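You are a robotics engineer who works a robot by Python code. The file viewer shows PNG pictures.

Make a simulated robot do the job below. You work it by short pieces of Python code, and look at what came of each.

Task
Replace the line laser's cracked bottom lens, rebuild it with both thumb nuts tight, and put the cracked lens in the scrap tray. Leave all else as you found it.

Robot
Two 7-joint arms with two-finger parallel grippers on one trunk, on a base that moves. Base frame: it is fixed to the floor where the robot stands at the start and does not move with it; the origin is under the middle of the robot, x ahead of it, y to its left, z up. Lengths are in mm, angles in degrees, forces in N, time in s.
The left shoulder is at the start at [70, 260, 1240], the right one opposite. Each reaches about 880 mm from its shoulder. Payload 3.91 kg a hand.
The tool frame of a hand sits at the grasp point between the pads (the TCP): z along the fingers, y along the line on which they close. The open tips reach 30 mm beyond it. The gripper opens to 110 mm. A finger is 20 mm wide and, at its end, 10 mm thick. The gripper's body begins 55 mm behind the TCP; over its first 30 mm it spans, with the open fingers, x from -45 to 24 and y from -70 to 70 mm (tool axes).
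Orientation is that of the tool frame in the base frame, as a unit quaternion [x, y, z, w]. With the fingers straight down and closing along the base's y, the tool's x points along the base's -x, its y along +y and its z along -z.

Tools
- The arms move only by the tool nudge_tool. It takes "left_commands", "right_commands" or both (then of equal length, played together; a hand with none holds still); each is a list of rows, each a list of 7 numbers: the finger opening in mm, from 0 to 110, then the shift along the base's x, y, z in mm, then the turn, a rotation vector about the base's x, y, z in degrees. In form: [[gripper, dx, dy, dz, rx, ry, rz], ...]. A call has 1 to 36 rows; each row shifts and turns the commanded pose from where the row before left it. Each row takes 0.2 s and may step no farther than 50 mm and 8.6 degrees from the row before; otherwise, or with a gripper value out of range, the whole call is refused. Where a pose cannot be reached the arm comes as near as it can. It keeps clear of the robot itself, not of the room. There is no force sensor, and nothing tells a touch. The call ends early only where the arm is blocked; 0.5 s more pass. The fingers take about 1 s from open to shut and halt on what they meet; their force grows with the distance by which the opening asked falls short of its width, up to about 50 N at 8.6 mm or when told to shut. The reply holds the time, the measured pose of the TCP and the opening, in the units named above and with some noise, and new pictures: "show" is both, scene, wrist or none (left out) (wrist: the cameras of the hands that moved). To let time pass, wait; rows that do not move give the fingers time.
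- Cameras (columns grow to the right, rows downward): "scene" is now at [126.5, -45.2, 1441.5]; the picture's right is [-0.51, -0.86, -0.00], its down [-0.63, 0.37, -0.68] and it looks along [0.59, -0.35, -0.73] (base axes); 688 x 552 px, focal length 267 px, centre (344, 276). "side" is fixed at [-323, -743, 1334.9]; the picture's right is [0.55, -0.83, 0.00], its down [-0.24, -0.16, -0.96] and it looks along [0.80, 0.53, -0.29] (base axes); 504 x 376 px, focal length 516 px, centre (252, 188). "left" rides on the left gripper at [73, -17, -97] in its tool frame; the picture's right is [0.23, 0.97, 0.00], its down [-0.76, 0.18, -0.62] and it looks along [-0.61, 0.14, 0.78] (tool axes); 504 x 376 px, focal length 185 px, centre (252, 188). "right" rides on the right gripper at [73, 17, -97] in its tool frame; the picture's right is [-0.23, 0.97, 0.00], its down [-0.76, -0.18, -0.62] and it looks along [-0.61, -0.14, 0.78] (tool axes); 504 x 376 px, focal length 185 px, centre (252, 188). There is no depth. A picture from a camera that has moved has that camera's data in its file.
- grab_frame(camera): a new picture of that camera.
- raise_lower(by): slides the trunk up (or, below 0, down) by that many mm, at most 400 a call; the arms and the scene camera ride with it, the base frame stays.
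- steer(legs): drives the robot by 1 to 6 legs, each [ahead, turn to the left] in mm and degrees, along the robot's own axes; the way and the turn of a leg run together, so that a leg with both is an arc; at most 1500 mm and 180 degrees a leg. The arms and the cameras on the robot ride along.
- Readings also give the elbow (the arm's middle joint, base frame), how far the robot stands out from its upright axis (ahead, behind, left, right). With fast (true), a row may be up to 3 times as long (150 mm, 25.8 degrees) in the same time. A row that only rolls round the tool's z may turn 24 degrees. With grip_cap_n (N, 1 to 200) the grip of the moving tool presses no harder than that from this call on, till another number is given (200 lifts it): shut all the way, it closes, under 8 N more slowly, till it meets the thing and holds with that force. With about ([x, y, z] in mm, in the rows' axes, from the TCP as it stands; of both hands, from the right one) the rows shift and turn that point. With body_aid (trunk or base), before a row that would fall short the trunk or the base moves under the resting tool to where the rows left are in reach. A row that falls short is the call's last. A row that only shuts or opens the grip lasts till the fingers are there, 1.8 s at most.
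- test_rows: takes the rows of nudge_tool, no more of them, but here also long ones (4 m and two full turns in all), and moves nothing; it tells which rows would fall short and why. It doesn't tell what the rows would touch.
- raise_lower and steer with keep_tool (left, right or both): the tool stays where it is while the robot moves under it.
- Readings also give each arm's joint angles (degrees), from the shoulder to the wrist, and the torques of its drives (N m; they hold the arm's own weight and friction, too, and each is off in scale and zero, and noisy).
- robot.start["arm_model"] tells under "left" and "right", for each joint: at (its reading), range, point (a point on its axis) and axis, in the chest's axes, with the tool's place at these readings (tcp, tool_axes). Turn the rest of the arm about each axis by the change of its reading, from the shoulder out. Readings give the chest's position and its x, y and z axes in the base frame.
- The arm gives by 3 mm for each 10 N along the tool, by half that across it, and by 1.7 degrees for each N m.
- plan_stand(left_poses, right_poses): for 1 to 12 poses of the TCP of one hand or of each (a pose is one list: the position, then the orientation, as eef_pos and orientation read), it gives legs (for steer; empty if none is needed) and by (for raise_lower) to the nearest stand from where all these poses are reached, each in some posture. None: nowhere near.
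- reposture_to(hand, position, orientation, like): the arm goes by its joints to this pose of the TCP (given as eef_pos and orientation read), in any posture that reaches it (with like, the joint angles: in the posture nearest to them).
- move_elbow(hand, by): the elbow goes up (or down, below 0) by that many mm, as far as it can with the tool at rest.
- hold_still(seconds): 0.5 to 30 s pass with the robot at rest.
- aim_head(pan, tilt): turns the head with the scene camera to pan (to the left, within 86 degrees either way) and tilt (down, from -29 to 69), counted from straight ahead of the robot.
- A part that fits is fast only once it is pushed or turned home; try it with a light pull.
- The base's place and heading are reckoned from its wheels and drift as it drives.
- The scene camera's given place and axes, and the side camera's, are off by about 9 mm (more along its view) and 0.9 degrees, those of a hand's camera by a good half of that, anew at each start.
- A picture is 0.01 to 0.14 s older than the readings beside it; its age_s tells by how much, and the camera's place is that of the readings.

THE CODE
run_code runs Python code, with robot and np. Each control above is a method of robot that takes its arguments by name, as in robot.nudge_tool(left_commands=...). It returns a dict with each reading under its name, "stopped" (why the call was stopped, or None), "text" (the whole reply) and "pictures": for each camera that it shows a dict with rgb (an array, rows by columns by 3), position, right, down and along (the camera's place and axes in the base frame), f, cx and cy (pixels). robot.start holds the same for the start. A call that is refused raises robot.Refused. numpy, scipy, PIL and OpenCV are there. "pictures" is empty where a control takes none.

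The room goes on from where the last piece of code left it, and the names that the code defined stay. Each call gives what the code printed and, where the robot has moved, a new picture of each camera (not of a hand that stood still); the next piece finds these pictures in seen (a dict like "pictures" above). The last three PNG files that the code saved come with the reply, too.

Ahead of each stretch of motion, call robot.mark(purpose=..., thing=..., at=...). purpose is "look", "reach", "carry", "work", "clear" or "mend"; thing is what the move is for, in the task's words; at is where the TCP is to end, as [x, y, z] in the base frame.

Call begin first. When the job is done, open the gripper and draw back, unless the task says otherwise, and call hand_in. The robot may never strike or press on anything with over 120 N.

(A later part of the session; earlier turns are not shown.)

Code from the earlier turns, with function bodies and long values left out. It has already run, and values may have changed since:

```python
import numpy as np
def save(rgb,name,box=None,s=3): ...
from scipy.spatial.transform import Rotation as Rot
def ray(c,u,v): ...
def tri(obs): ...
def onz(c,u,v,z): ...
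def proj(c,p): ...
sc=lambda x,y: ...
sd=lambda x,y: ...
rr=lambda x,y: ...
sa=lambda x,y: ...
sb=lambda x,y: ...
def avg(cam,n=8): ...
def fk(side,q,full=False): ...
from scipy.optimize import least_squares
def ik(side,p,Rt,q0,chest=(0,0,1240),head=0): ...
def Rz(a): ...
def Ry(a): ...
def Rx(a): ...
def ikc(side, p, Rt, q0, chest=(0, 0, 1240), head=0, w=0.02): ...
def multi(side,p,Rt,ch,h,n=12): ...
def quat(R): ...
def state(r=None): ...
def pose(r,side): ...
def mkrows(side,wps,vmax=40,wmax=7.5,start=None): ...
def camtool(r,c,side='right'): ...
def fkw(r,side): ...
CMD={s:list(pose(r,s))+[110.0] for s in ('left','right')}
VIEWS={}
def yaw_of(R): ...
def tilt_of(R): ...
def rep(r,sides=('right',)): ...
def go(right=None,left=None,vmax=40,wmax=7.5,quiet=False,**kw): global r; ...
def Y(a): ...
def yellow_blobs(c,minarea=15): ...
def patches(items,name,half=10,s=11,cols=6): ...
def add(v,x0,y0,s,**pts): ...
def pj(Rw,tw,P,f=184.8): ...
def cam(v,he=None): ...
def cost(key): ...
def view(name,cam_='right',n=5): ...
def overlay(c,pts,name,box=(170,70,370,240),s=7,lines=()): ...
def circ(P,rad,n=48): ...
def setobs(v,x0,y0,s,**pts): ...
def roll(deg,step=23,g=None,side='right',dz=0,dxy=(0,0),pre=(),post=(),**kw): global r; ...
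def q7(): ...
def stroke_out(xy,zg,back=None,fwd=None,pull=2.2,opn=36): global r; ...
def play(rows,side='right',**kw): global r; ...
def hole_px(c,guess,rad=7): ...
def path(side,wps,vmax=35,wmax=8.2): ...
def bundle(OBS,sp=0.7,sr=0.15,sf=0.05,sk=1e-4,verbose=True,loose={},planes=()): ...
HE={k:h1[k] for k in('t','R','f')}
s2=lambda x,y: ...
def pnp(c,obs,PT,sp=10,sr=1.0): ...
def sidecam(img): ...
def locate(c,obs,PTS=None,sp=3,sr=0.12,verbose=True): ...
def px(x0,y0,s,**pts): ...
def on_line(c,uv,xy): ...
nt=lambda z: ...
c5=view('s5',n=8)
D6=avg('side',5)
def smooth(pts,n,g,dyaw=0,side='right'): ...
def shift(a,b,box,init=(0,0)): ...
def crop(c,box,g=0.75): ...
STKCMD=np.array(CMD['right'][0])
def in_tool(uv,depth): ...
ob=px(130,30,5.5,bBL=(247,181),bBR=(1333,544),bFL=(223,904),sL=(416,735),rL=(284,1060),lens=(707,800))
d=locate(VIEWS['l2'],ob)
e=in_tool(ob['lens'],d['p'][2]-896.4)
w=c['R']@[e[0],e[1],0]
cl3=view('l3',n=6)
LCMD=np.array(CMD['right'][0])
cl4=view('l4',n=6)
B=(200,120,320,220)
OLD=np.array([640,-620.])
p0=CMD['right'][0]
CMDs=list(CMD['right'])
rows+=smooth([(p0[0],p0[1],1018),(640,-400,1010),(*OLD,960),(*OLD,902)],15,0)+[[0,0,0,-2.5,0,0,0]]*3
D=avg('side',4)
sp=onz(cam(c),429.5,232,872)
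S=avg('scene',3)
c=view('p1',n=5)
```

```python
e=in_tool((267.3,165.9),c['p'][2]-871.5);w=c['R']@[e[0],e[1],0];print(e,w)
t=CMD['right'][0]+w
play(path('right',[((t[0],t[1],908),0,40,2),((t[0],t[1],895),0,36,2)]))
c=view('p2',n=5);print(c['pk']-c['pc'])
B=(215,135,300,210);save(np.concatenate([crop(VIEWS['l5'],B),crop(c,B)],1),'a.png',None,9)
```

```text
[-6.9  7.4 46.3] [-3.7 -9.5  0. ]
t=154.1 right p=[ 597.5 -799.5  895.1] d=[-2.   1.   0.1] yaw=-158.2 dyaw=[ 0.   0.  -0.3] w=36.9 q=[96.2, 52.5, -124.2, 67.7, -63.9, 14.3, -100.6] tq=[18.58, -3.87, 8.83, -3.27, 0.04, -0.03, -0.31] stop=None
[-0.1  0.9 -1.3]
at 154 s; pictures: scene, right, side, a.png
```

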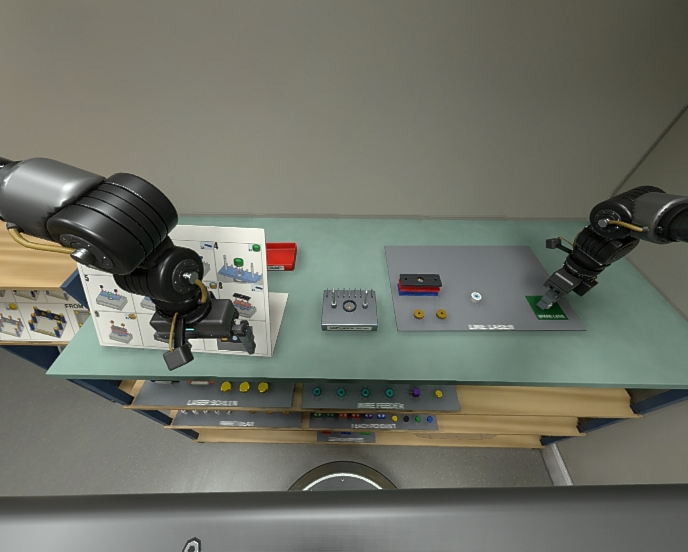

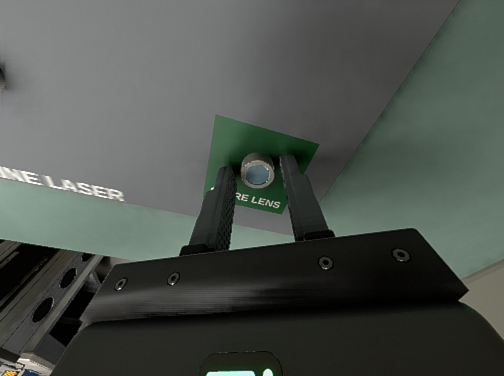

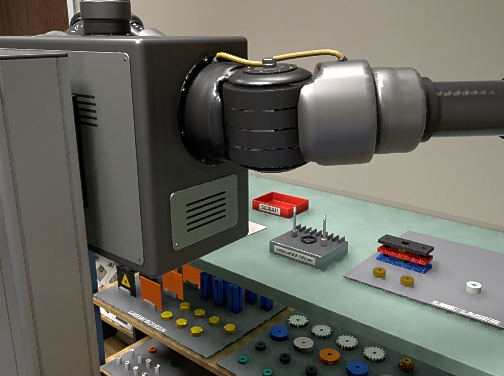

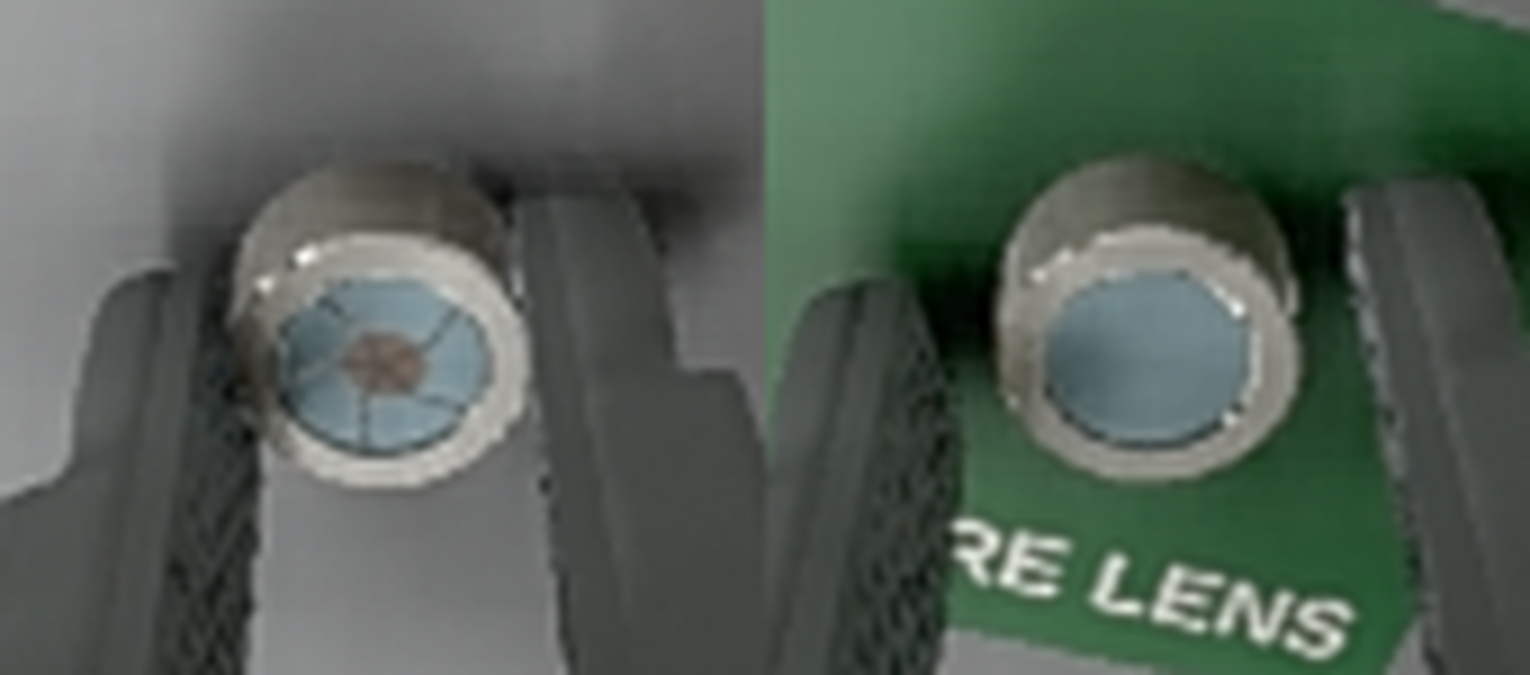

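```python
play([[0,0,0,0,0,0,0]],grip_cap_n=20)
cp3=view('p3',n=4)
robot.mark(purpose='carry',thing="spare lens, to the laser's bottom seat",at=[float(x) for x in LCMD])
p0=CMD['right'][0]
rows=smooth([(p0[0],p0[1],960),(625,-480,1010),(LCMD[0],LCMD[1]-20,1014),(LCMD[0],LCMD[1],1012),(LCMD[0],LCMD[1],1000)],19,0)
print((np.cumsum(np.array(rows)[:,1:4],0)+p0)[9:])
rows+=[[0,0,0,-8,0,0,0],[0,0,0,-18,0,0,0],[0,0,0,-20,0,0,0],[0,0,0,-14,0,0,0],[0,0,0,LCMD[2]+12-940,0,0,0]]
play(rows)
c=view('p4',n=6);print(c['pk']-c['pc'])
print('fins',shift(cl4,c,(180,65,300,130)),'shL',shift(cl4,c,(192,136,222,168)),'ring',shift(cl4,c,(236,136,276,150)),'lens',shift(cl4,c,(243,156,272,192)))
B=(200,120,320,220);save(np.concatenate([crop(cl4,B),crop(c,B)],1),'a.png',None,6.5)
D=avg('side',4);save(D['rgb'],'b.png',(285,205,340,255),17)
```

```text
t=155.3 right p=[ 598.9 -799.   895.5] d=[-0.6  1.5  0.5] yaw=-158.2 dyaw=[ 0.1  0.  -0.3] w=24.4 q=[96.3, 52.5, -124.2, 67.7, -64.0, 14.3, -100.7] tq=[18.64, -2.29, 9.05, -2.89, 0.05, -0.13, -0.28] stop=None
[[ 620.7 -533.  1000.1]
 [ 624.1 -489.8 1005. ]
 [ 627.4 -447.9 1008.8]
 [ 630.5 -408.3 1011.2]
 [ 633.2 -372.  1012.3]
 [ 635.6 -339.7 1012.9]
 [ 637.6 -312.1 1013.3]
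 [ 639.  -289.8 1013.3]
 [ 639.3 -273.7 1010.3]
 [ 639.3 -271.8 1000. ]]
t=160.5 right p=[ 638.4 -271.1  932.1] d=[-0.9  0.7  1.3] yaw=-158.2 dyaw=[ 0.   0.  -0.3] w=24.4 q=[99.8, -0.4, -115.9, 85.3, -64.9, 11.8, -31.9] tq=[21.91, 1.52, 10.44, -2.37, 0.07, -0.19, -0.22] stop=None
[-1.9 -0.2 -0.7]
fins [-0.14, -1.5, 0.973] shL [-0.35, -1.04, 0.985] ring [-0.04, -1.01, 0.974] lens [0.12, -1.46, 0.784]
at 161 s; pictures: scene, right, side, a.png, b.png
```

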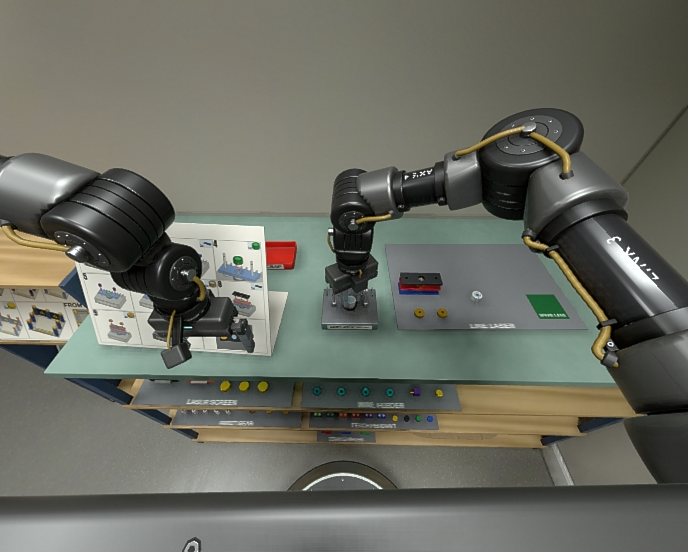

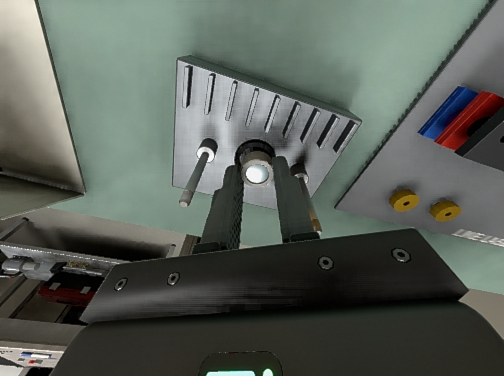

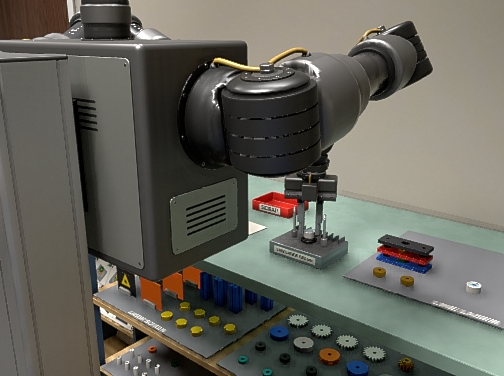

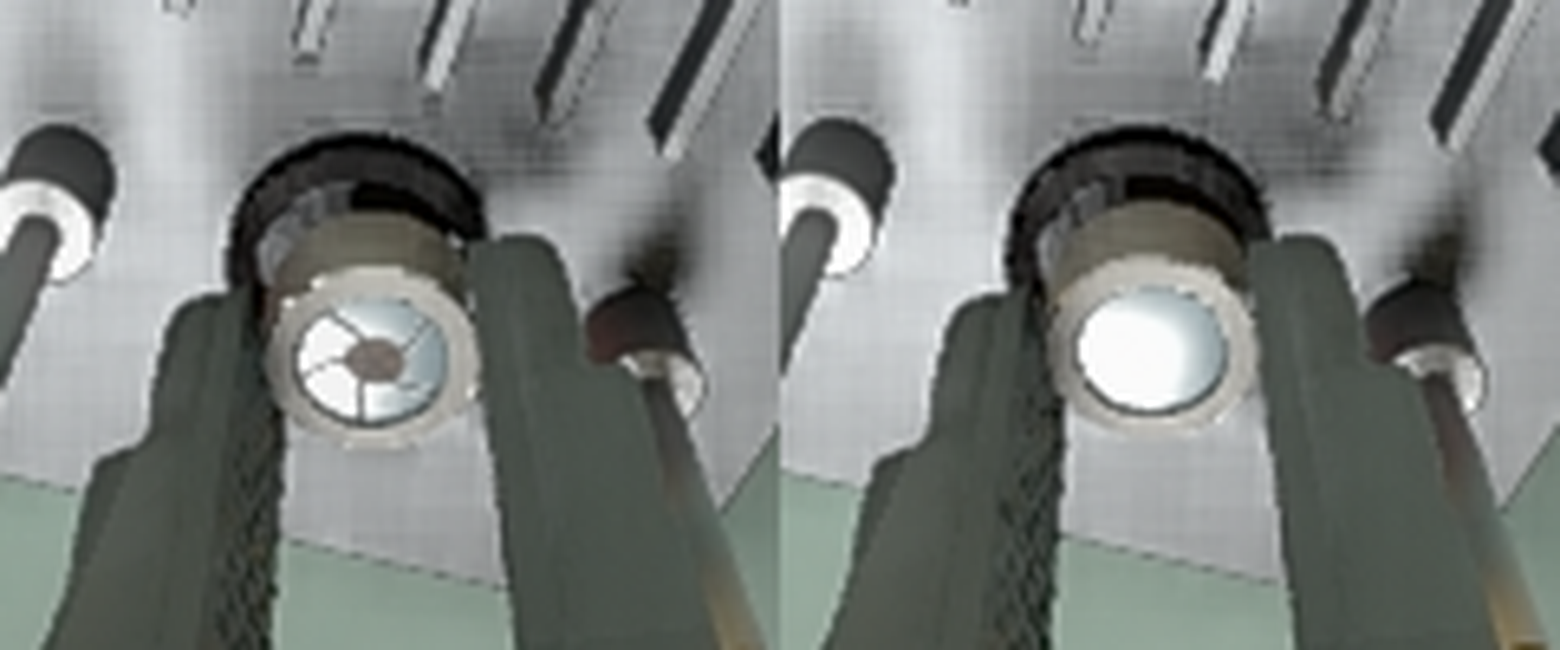

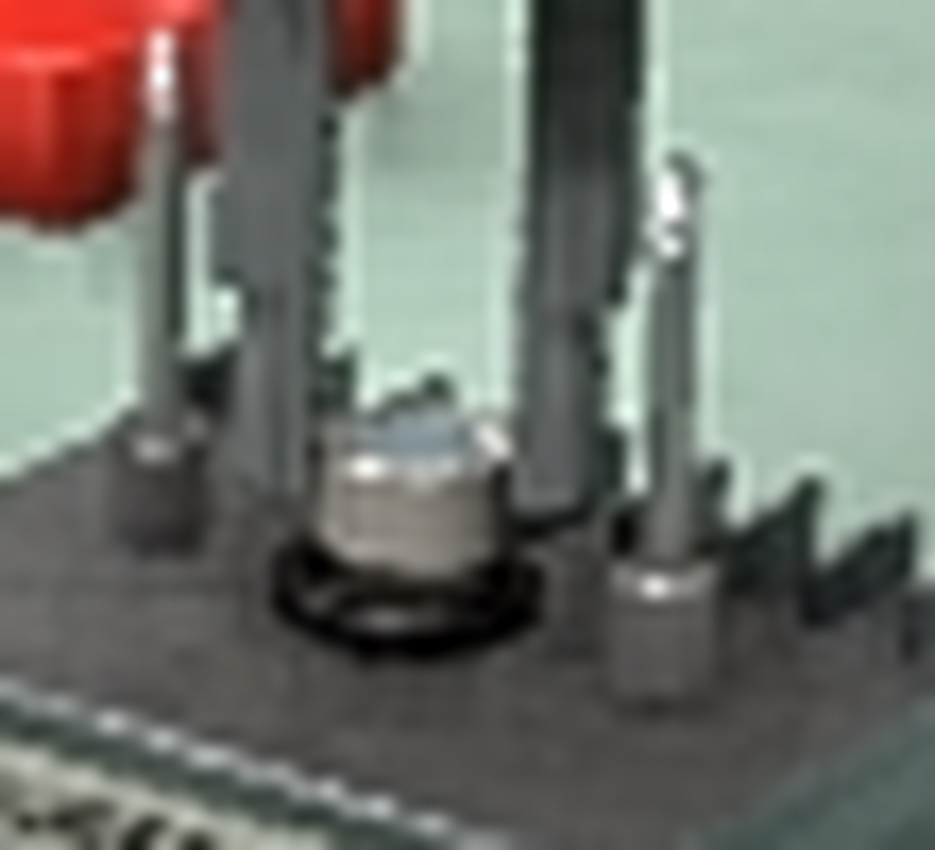

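```python
play([[0,0.25,0.1,-4,0,0,0],[0,0,0,-3,0,0,0],[0,0,0,-2.5,0,0,0],[0,0,0,-2,0,0,0],[0,0,0,-1.5,0,0,0]])
c=view('p5',n=6);print(c['pk']-c['pc'])
print('fins',shift(cl3,c,(180,65,300,130)),'shL',shift(cl3,c,(192,140,222,175)),'ring',shift(cl3,c,(236,140,276,154)))
B=(200,120,320,220);save(np.concatenate([crop(cl3,B),crop(c,B)],1),'a.png',None,6.5)
D=avg('side',4);save(np.concatenate([D6['rgb'][220:255,290:330],D['rgb'][220:255,290:330]],1),'b.png',None,18)
```

```text
t=161.7 right p=[ 639.4 -269.9  921.3] d=[-0.2  1.8  3.5] yaw=-158.1 dyaw=[ 0.   0.  -0.2] w=24.4 q=[98.5, -0.9, -116.5, 84.1, -64.3, 11.1, -32.5] tq=[19.59, 0.31, 9.14, -1.44, 0.09, -0.02, -0.23] stop=None
[-2.6  1.7  1.5]
fins [0.43, -0.8, 0.966] shL [0.49, -1.23, 0.981] ring [0.08, -1.01, 0.985]
at 162 s; pictures: scene, right, side, a.png, b.png
```

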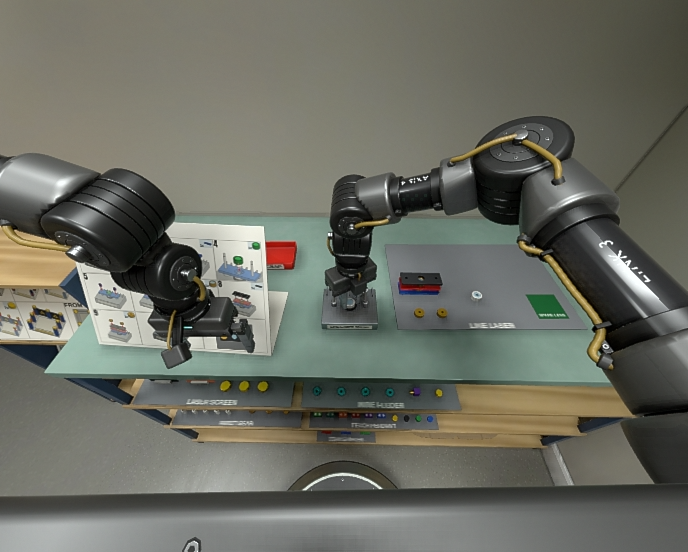

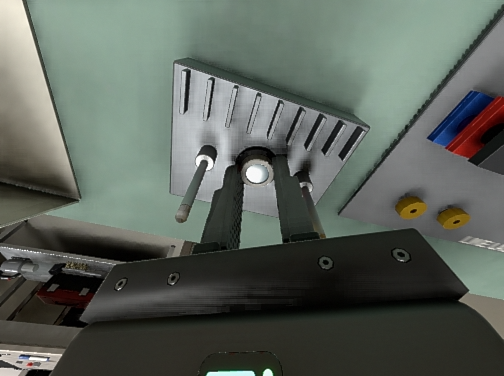

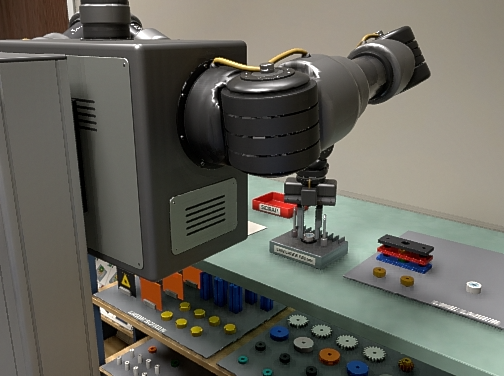

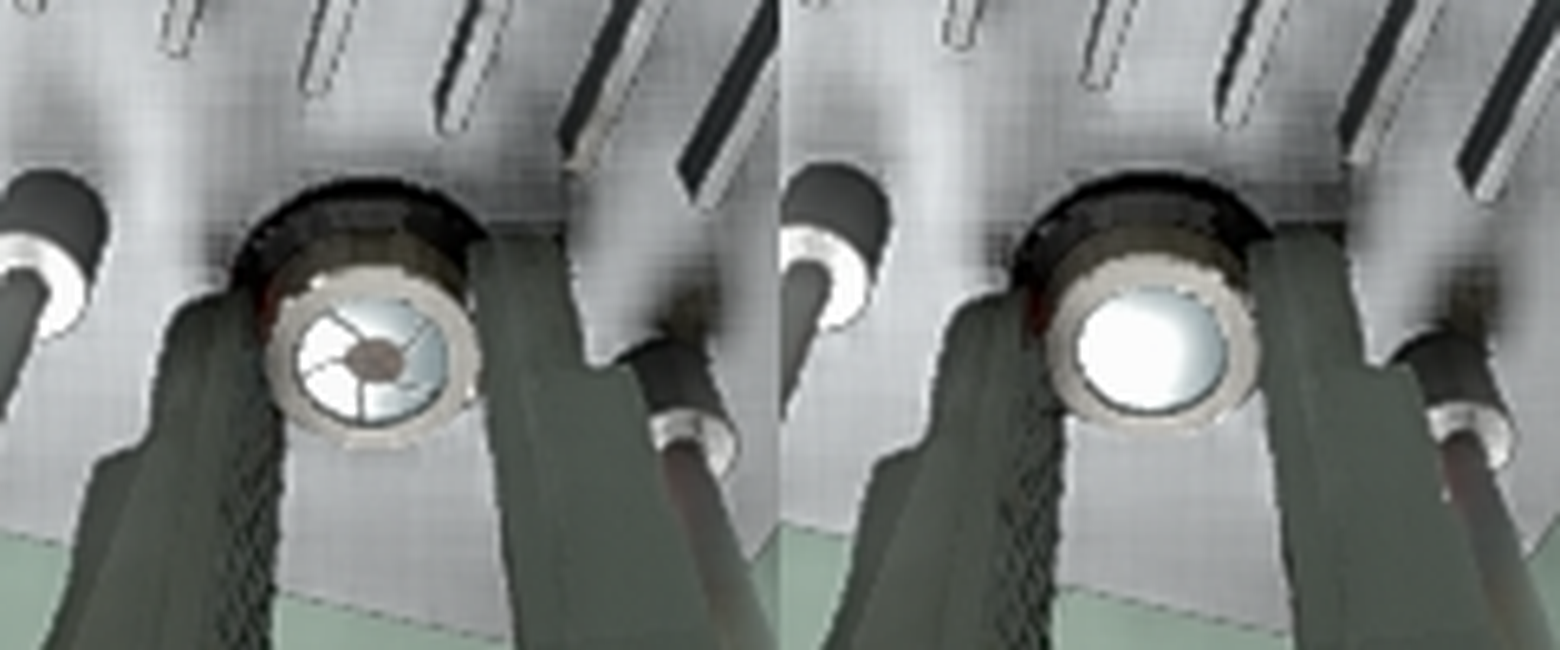

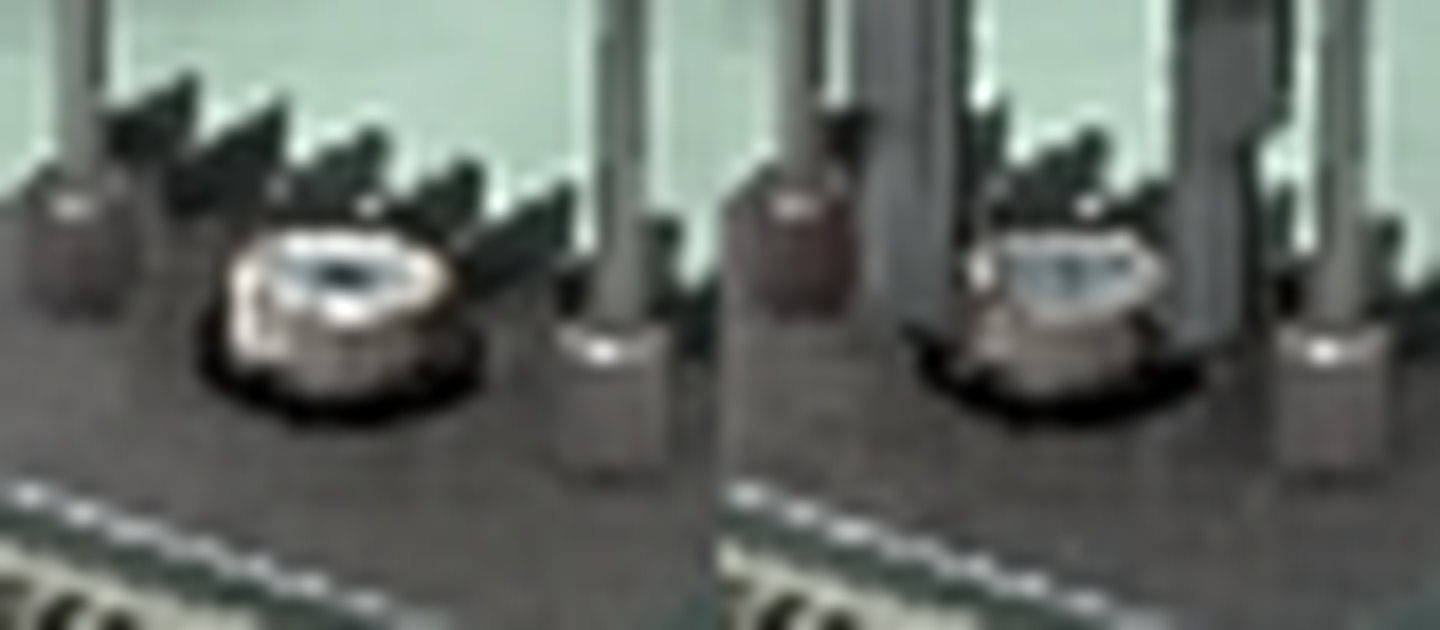

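```python
robot.mark(purpose='work',thing="spare lens, pressed home",at=[639.5,-271.5,920])
play([[0,0,0,-2.2,0,0,0],[0,0,0,0,0,0,0]])
c6p=view('p6',n=4);print('deeper?',shift(c,c6p,(192,140,222,175)),shift(c,c6p,(243,156,272,192)))
robot.mark(purpose='clear',thing="spare lens",at=[639.5,-271.5,1005])
play([[0,-0.2,0.4,3.8,0,0,0],[36,0,0,0,0,0,0]])
c=view('p7',n=8);l2=VIEWS['l2']
print('fins',shift(l2,c,(180,65,300,130)),'shL',shift(l2,c,(192,140,222,175)),'ring',shift(l2,c,(240,142,276,155)),'lens',shift(l2,c,(245,183,272,193)),shift(l2,c,(245,155,272,165)))
B=(225,135,295,200);save(np.concatenate([crop(l2,B),crop(c,B)],1),'a.png',None,11)
D=avg('side',6);save(np.concatenate([D6['rgb'][220:255,290:330],D['rgb'][220:255,290:330]],1),'b.png',None,18)
```

```text
t=162.3 right p=[ 639.3 -269.9  921.3] d=[-0.3  1.8  5.7] yaw=-158.1 dyaw=[ 0.  -0.1 -0.2] w=24.4 q=[98.5, -0.9, -116.5, 84.0, -64.3, 11.1, -32.6] tq=[16.23, -1.16, 6.94, -2.02, 0.31, -0.22, -0.3] stop=None
deeper? [0.07, 0.09, 0.994] [0.01, 0.01, 0.998]
t=163.1 right p=[ 639.4 -269.3  919.4] d=[0. 2. 0.] yaw=-158.1 dyaw=[ 0.  -0.1 -0.2] w=35.8 q=[98.4, -0.9, -116.5, 84.3, -64.3, 10.8, -32.4] tq=[21.87, 1.03, 10.25, -2.45, 0.03, -0.1, -0.27] stop=None
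fins [-1.05, -0.26, 0.988] shL [-0.91, -0.14, 0.968] ring [-0.87, 0.01, 0.99] lens None [-0.48, -0.91, 0.986]
at 163 s; pictures: scene, right, side, a.png, b.png
```

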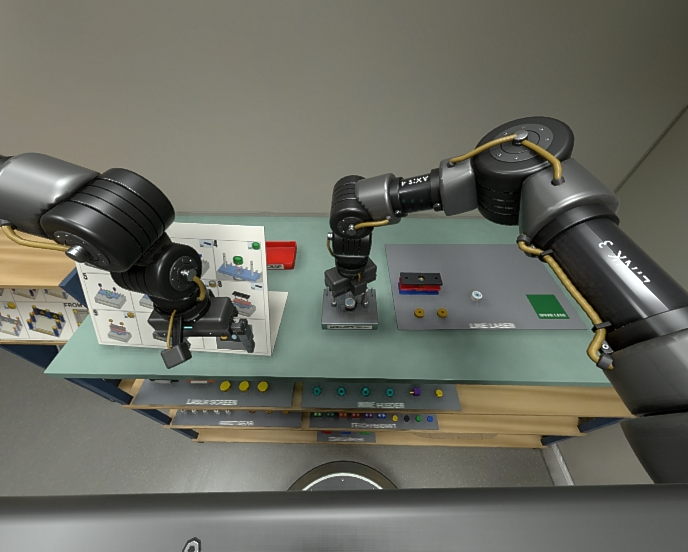

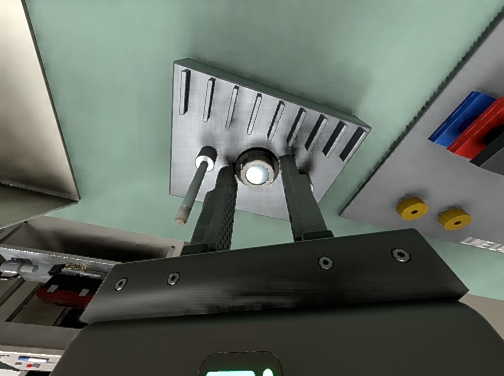

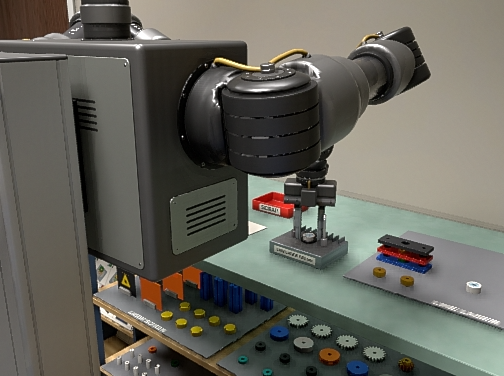

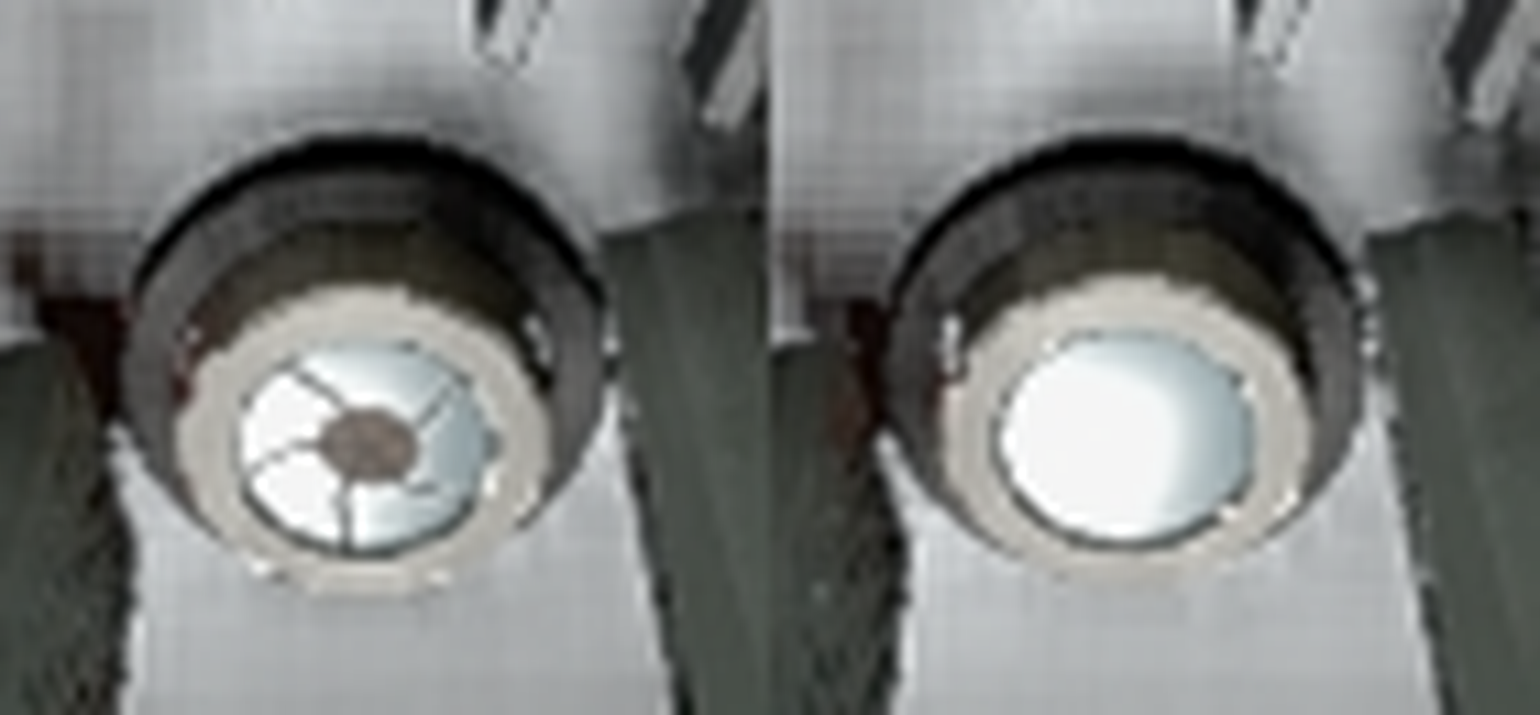

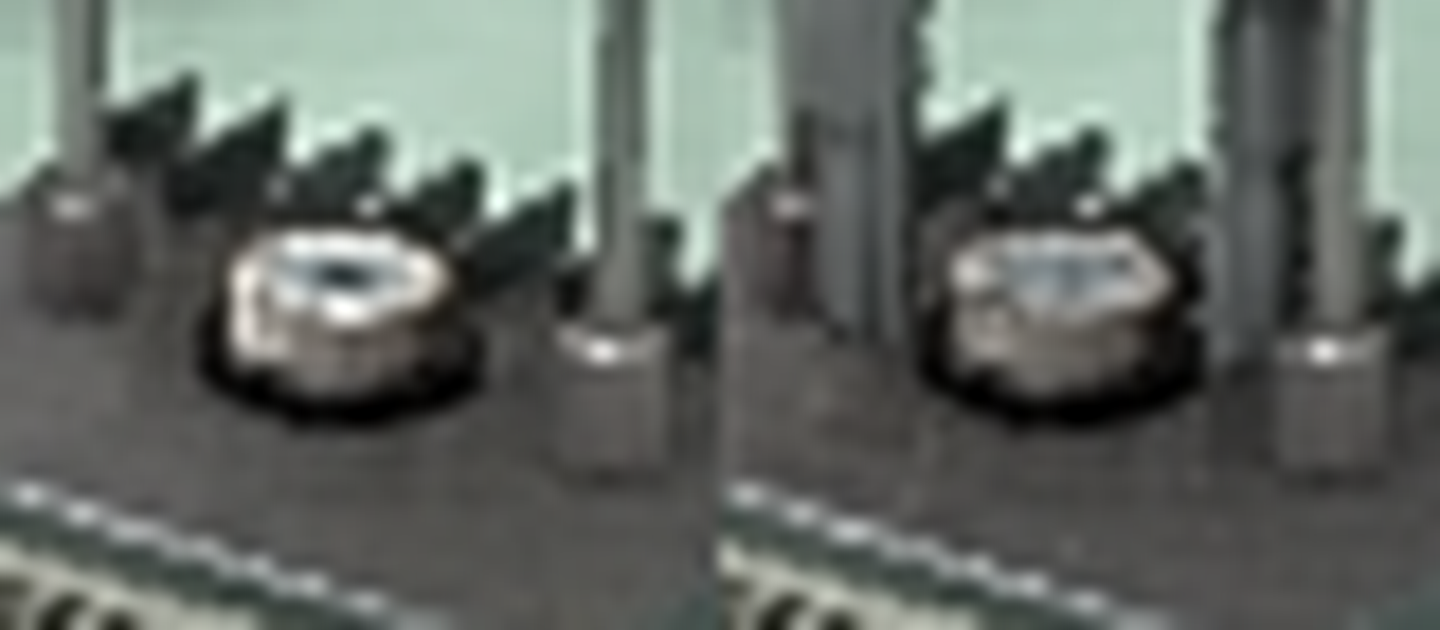

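```python
rows=[[36,0,0,15,0,0,0],[36,0,0,25,0,0,0],[36,0,0,30,0,0,0]]
play(rows)
robot.mark(purpose='reach',thing="plate stack on the mat",at=[float(x) for x in STKCMD])
p0=CMD['right'][0];dy=(261.9+0.1)-((yaw_of(CMD['right'][1]))%360);print(dy)
rows=smooth([(p0[0],p0[1],1020),(660,-350,1012),(STKCMD[0],STKCMD[1],1000),(STKCMD[0],STKCMD[1],950)],11,54,dyaw=dy)
print((np.cumsum(np.array(rows)[:,1:4],0)+p0))
play(rows)
c=view('t1',n=5);print(c['pk']-c['pc'])
save(c['rgb'],'a.png',(190,70,330,230),7)
```

```text
t=164.3 right p=[ 639.9 -269.   989.1] d=[ 0.5  2.3 -0.3] yaw=-158.0 dyaw=[ 0.2 -0.2 -0.1] w=35.8 q=[105.4, 0.4, -112.1, 87.0, -68.7, 16.3, -31.3] tq=[21.19, 1.13, 9.88, -3.59, 0.01, -0.05, -0.33] stop=None
59.900000000000006
[[ 639.4 -271.3  999.4]
 [ 641.3 -278.6 1014.2]
 [ 647.4 -302.  1016.7]
 [ 654.9 -330.7 1014. ]
 [ 663.  -362.7 1010.8]
 [ 671.2 -395.8 1007.5]
 [ 679.  -427.8 1003.8]
 [ 685.8 -455.5  995.7]
 [ 689.4 -470.3  977.7]
 [ 689.7 -471.5  960. ]
 [ 689.7 -471.5  950. ]]
t=166.8 right p=[ 689.8 -470.5  952.2] d=[0.1 1.  2.2] yaw=-98.1 dyaw=[ 0.3  0.2 -0.1] w=53.4 q=[104.8, 18.8, -126.2, 82.1, -60.5, 18.4, -114.4] tq=[22.75, -1.88, 9.26, -3.93, 0.08, -0.03, -0.28] stop=None
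[-0.1  0.8  1.2]
at 167 s; pictures: scene, right, side, a.png
```

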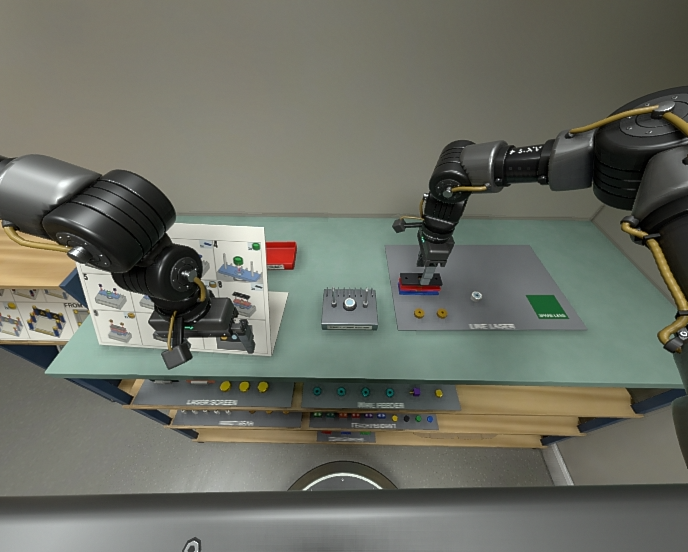

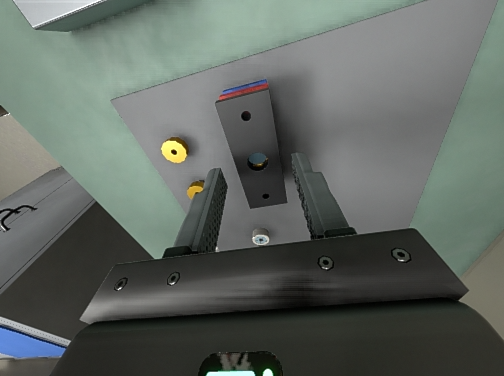

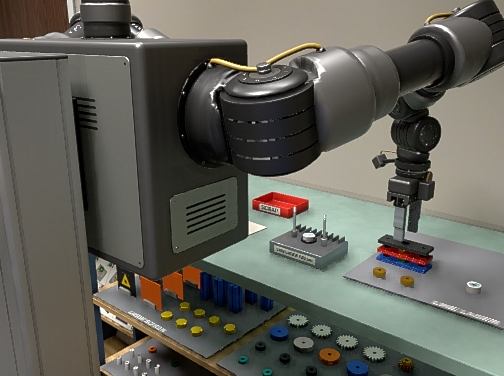

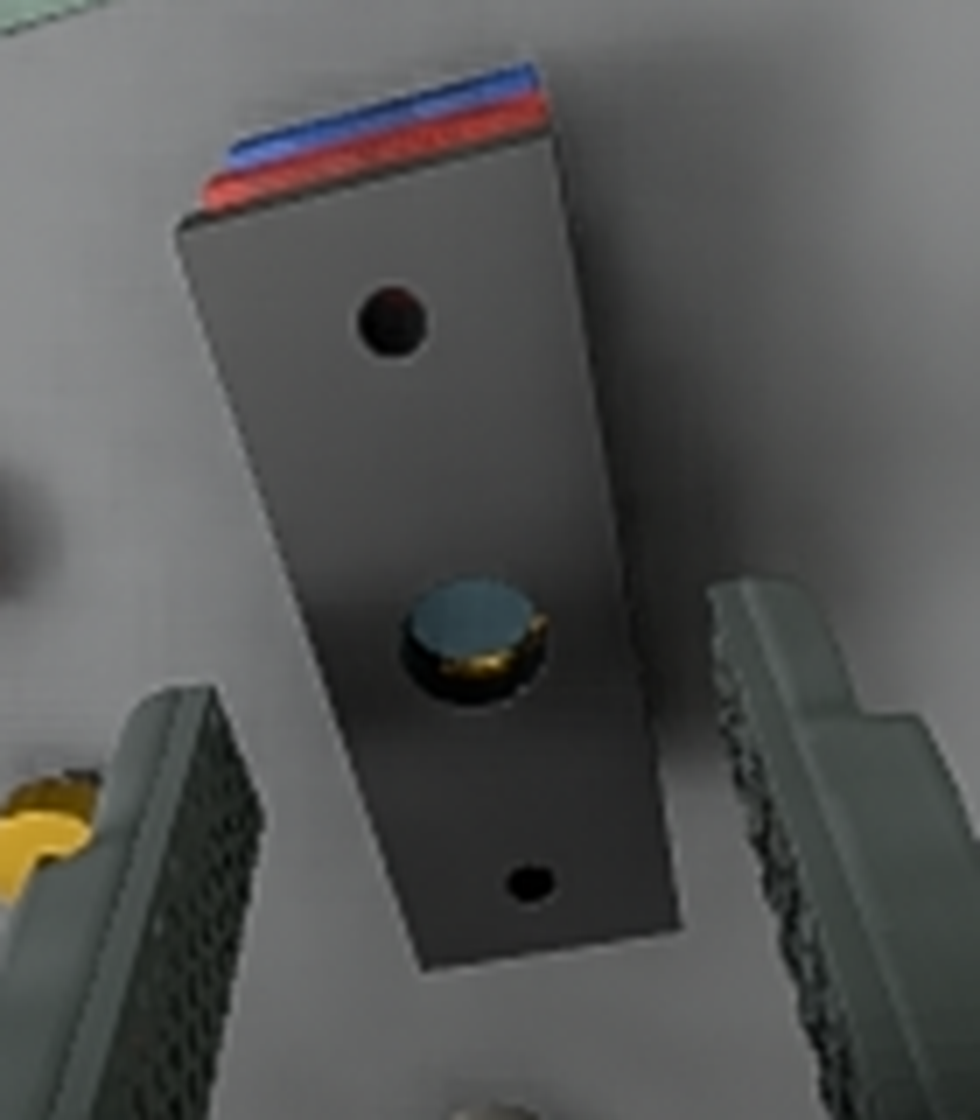

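```python
t=STKCMD+[0.2,0,0]
play(path('right',[((t[0],t[1],905),0,52,3),(t,0,47,3)]))
c=view('t2',n=6);print(c['pk']-c['pc'])
s8=VIEWS['s8']
print('stack',shift(s8,c,(185,88,285,140)),'hole',shift(s8,c,(228,140,252,166)),'nut',shift(s8,c,(120,155,172,205)),'corner',shift(s8,c,(40,105,75,135)))
B=(180,80,300,180);save(np.concatenate([crop(s8,B),crop(c,B)],1),'a.png',None,6)
```

```text
t=168.3 right p=[ 691.5 -471.7  888.4] d=[ 1.6 -0.2 -1.4] yaw=-98.1 dyaw=[ 0.4  0.1 -0.1] w=47.2 q=[96.9, 18.4, -124.8, 77.5, -59.1, 13.4, -117.3] tq=[23.69, -0.34, 9.18, -2.53, 0.08, -0.18, -0.25] stop=None
[ 0.7  0.8 -0.1]
stack [-3.4, 1.11, 0.986] hole [-3.52, 0.8, 0.994] nut [-1.4, 0.97, 0.992] corner [-1.01, 1.04, 0.969]
at 168 s; pictures: scene, right, side, a.png
```

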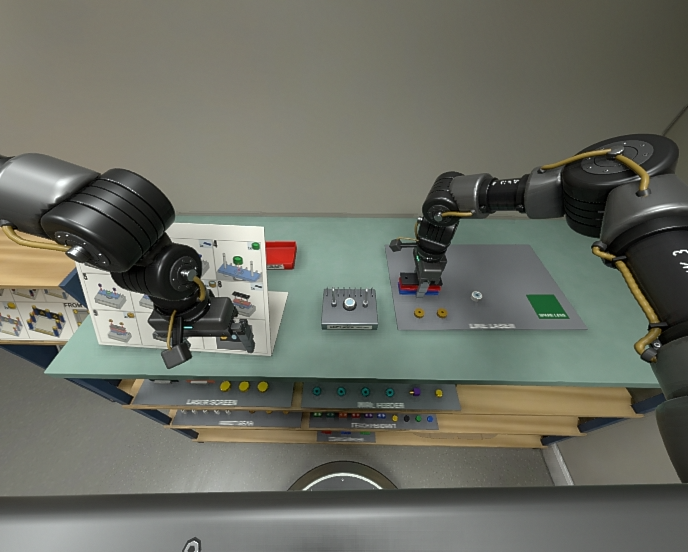

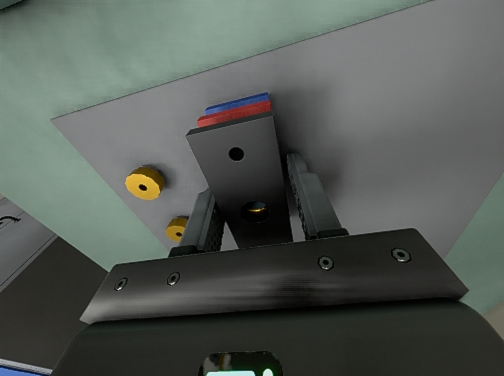

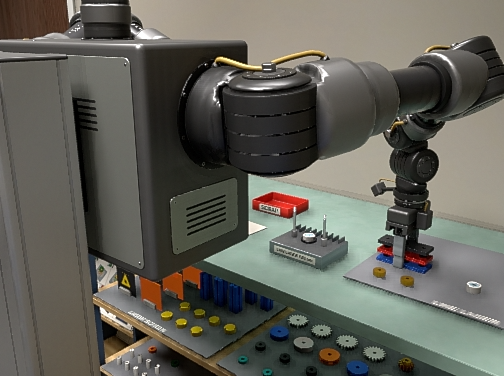

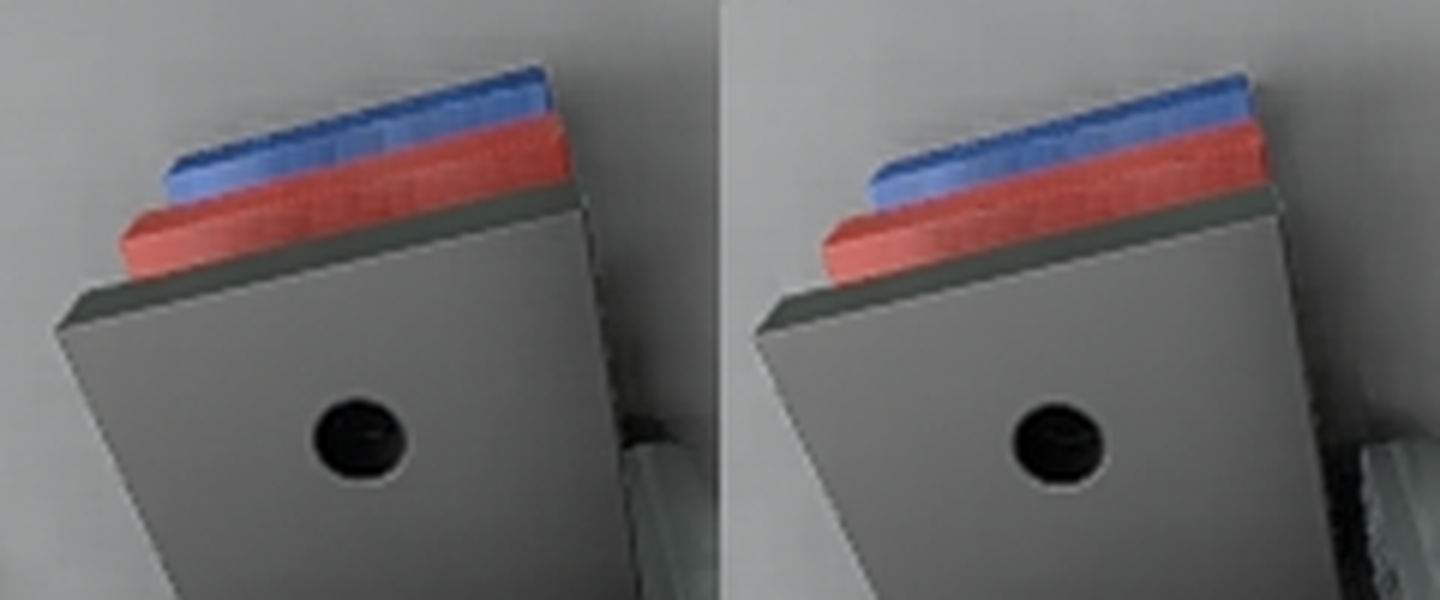

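```python
play([[44,-1.5,0.2,0.2,-0.4,0,0],[44,0,0,0,0,0,0]])
c=view('t3',n=6);print(c['pk']-c['pc'],tilt_of(c['R']),tilt_of(s8['R']),tilt_of(c5['R']))
print('stack',shift(s8,c,(185,88,285,140)),'hole',shift(s8,c,(228,140,252,166)),'nut',shift(s8,c,(120,155,172,205)),'corner',shift(s8,c,(40,105,75,135)))
```

```text
t=168.7 right p=[ 688.4 -470.5  889.1] d=[-0.   0.8 -0.9] yaw=-98.1 dyaw=[ 0.   0.3 -0.1] w=43.7 q=[97.0, 18.2, -124.9, 78.0, -59.4, 13.0, -116.8] tq=[23.72, -0.38, 9.69, -2.57, -0.01, -0.17, -0.25] stop=None
[ 2.   0.1 -0.6] [-0.4  0.3] [-0.1  0.2] [-0.1  0.1]
stack [0.3, 0.83, 0.988] hole [0.54, 1.18, 0.995] nut [0.63, 0.75, 0.991] corner [-0.3, 0.66, 0.946]
at 169 s; pictures: scene, right, side
```

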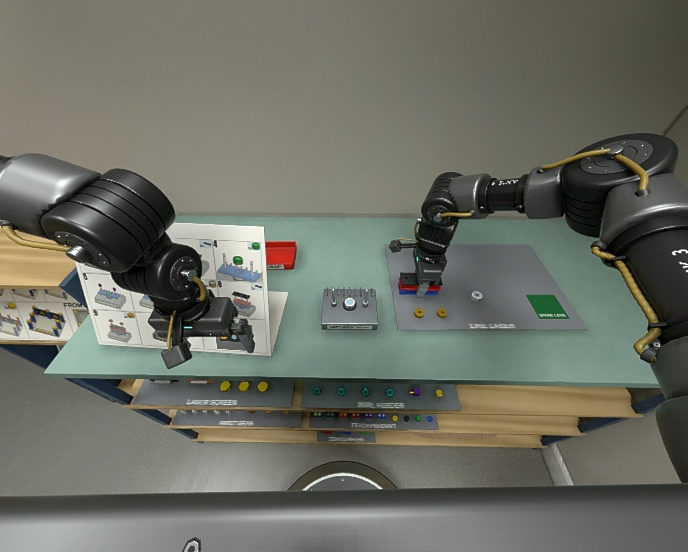

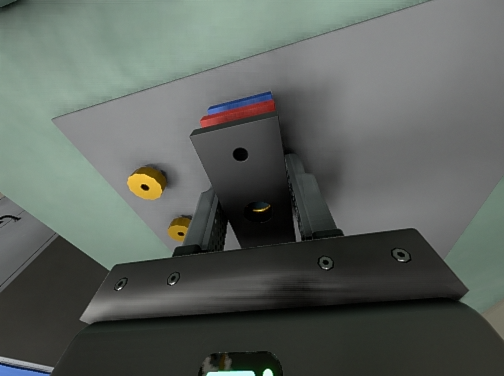

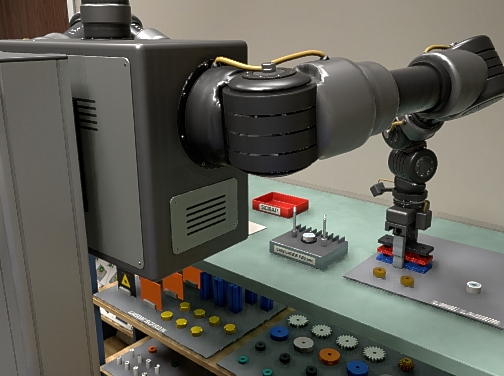

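```python
def dense_delta(a,b,regions):
    """6-dof tool motion from a to b by patch shifts; regions: (box, world z of the patch)"""
    ca=cam(a);rowsA=[];obs=[]
    for box,z in regions:
        s=shift(a,b,box)
        if s is None or s[2]<0.9: print('skip',box,s);continue
        u,v=(box[0]+box[2])/2,(box[1]+box[3])/2
        obs.append((onz(ca,u,v,z),np.array([u+s[0],v+s[1]])))
    def f(x):
        d=dict(a);d['p']=a['p']+x[:3];d['R']=Rot.from_rotvec(np.radians(x[3:])).as_matrix()@a['R'];d=cam(d)
        return np.r_[np.concatenate([(proj(d,P)-uv)/0.15 for P,uv in obs]),x[:3]/5,x[3:]/0.5]
    s=least_squares(f,np.zeros(6),loss='soft_l1');sd=np.sqrt(np.diag(np.linalg.inv(s.jac.T@s.jac)))
    with np.printoptions(precision=2): print('moved',s.x,'sd',sd,'rms',np.sqrt(np.mean((s.fun[:-6]*0.15)**2)).round(2))
    return s.x
REG=[((184,120,204,142),905),((228,140,252,166),905),((265,105,283,122),905),((200,100,220,118),865),((258,86,278,102),862),((124,160,170,202),869),((42,108,70,132),858),((244,198,276,224),902),((0,205,26,228),500),((0,318,50,345),500),((440,250,470,275),858)]
for v in ('t2','t3','s9'): dense_delta(s8,VIEWS[v],REG)
```

```text
skip (265, 105, 283, 122) [-3.81, 0.71, 0.889]
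skip (244, 198, 276, 224) [-3.17, 1.0, 0.896]
moved [ 1.67 -0.06 -0.08  0.3  -0.05 -0.06] sd [0.07 0.05 0.15 0.06 0.02 0.03] rms 0.39
moved [-0.18  0.26 -0.68 -0.04  0.04 -0.05] sd [0.05 0.04 0.09 0.05 0.02 0.03] rms 0.2
moved [-0.18  0.15 -0.09  0.1   0.05  0.03] sd [0.04 0.03 0.07 0.03 0.02 0.02] rms 0.13
at 169 s; pictures: none, as the robot has not moved
```

```python
play([[0,0,0,0,0,0,0]],grip_cap_n=35)
ct4=view('t4',n=4);print('in hand',shift(s8,ct4,(185,88,285,140)),shift(s8,ct4,(228,140,252,166)))
robot.mark(purpose='carry',thing="plate stack, back onto the posts",at=[639.3,-270.6,931])
p0=CMD['right'][0]
rows=smooth([(p0[0],p0[1],1000),(665,-380,1014),(639.3,-285,1016),(639.3,-270.6,1014),(639.3,-270.6,992)],20,0)
print((np.cumsum(np.array(rows)[:,1:4],0)+p0)[5:])
play(rows)
c=view('t5',n=8);print(c['pk']-c['pc'])
REGB=[((182,66,200,88),883),((286,38,308,56),883),((268,54,282,72),890),((290,52,308,70),892),((272,74,306,104),890),((277,106,310,140),890),((238,84,258,94),888),((440,155,470,180),856),((20,170,80,215),500),((30,215,100,270),500),((55,40,95,85),400)]
dense_delta(VIEWS['s6'],c,REGB)
print('in hand',shift(VIEWS['s6'],c,(228,140,252,166)),shift(VIEWS['s6'],c,(205,103,270,130)))
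B=(170,35,320,185);save(np.concatenate([crop(VIEWS['s6'],B),crop(c,B)],1),'a.png',None,5)
D=avg('side',5);save(np.concatenate([D6['rgb'][165:275,265:360],D['rgb'][165:275,265:360]],1),'b.png',None,8)
```

```text
t=169.7 right p=[ 688.4 -470.4  889.4] d=[-0.   0.9 -0.6] yaw=-98.1 dyaw=[ 0.   0.3 -0.1] w=40.2 q=[97.0, 18.2, -124.9, 77.9, -59.4, 13.0, -116.8] tq=[23.34, -1.19, 9.32, -3.21, 0.06, -0.2, -0.26] stop=None
in hand [0.27, 1.01, 0.985] [0.37, 1.39, 0.992]
[[ 687.8 -469.   963.5]
 [ 686.3 -463.1  982.6]
 [ 682.8 -449.3  998.3]
 [ 677.6 -429.3 1006.4]
 [ 672.  -407.4 1009.6]
 [ 666.3 -385.4 1012. ]
 [ 660.6 -363.9 1013.7]
 [ 655.  -343.2 1014.7]
 [ 649.8 -323.8 1015.2]
 [ 645.2 -306.  1015.4]
 [ 641.4 -290.2 1015.5]
 [ 639.3 -276.5 1014.7]
 [ 639.3 -270.9 1005.9]
 [ 639.3 -270.6  997.5]
 [ 639.3 -270.6  992. ]]
t=174.2 right p=[ 638.7 -269.5  991.4] d=[-0.6  1.1 -0.6] yaw=-98.1 dyaw=[ 0.   0.3 -0.1] w=40.2 q=[105.2, 0.3, -111.3, 86.6, -69.9, 16.5, -91.7] tq=[22.08, 2.57, 10.64, -3.03, 0.06, -0.17, -0.31] stop=None
[-0.4  0.4 -0.2]
moved [-0.17 -0.06 -0.37 -0.18  0.09 -0.13] sd [0.07 0.1  0.17 0.04 0.02 0.02] rms 0.09
in hand [0.38, 1.39, 0.991] [-0.06, 1.01, 0.973]
at 174 s; pictures: scene, right, side, a.png, b.png
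```

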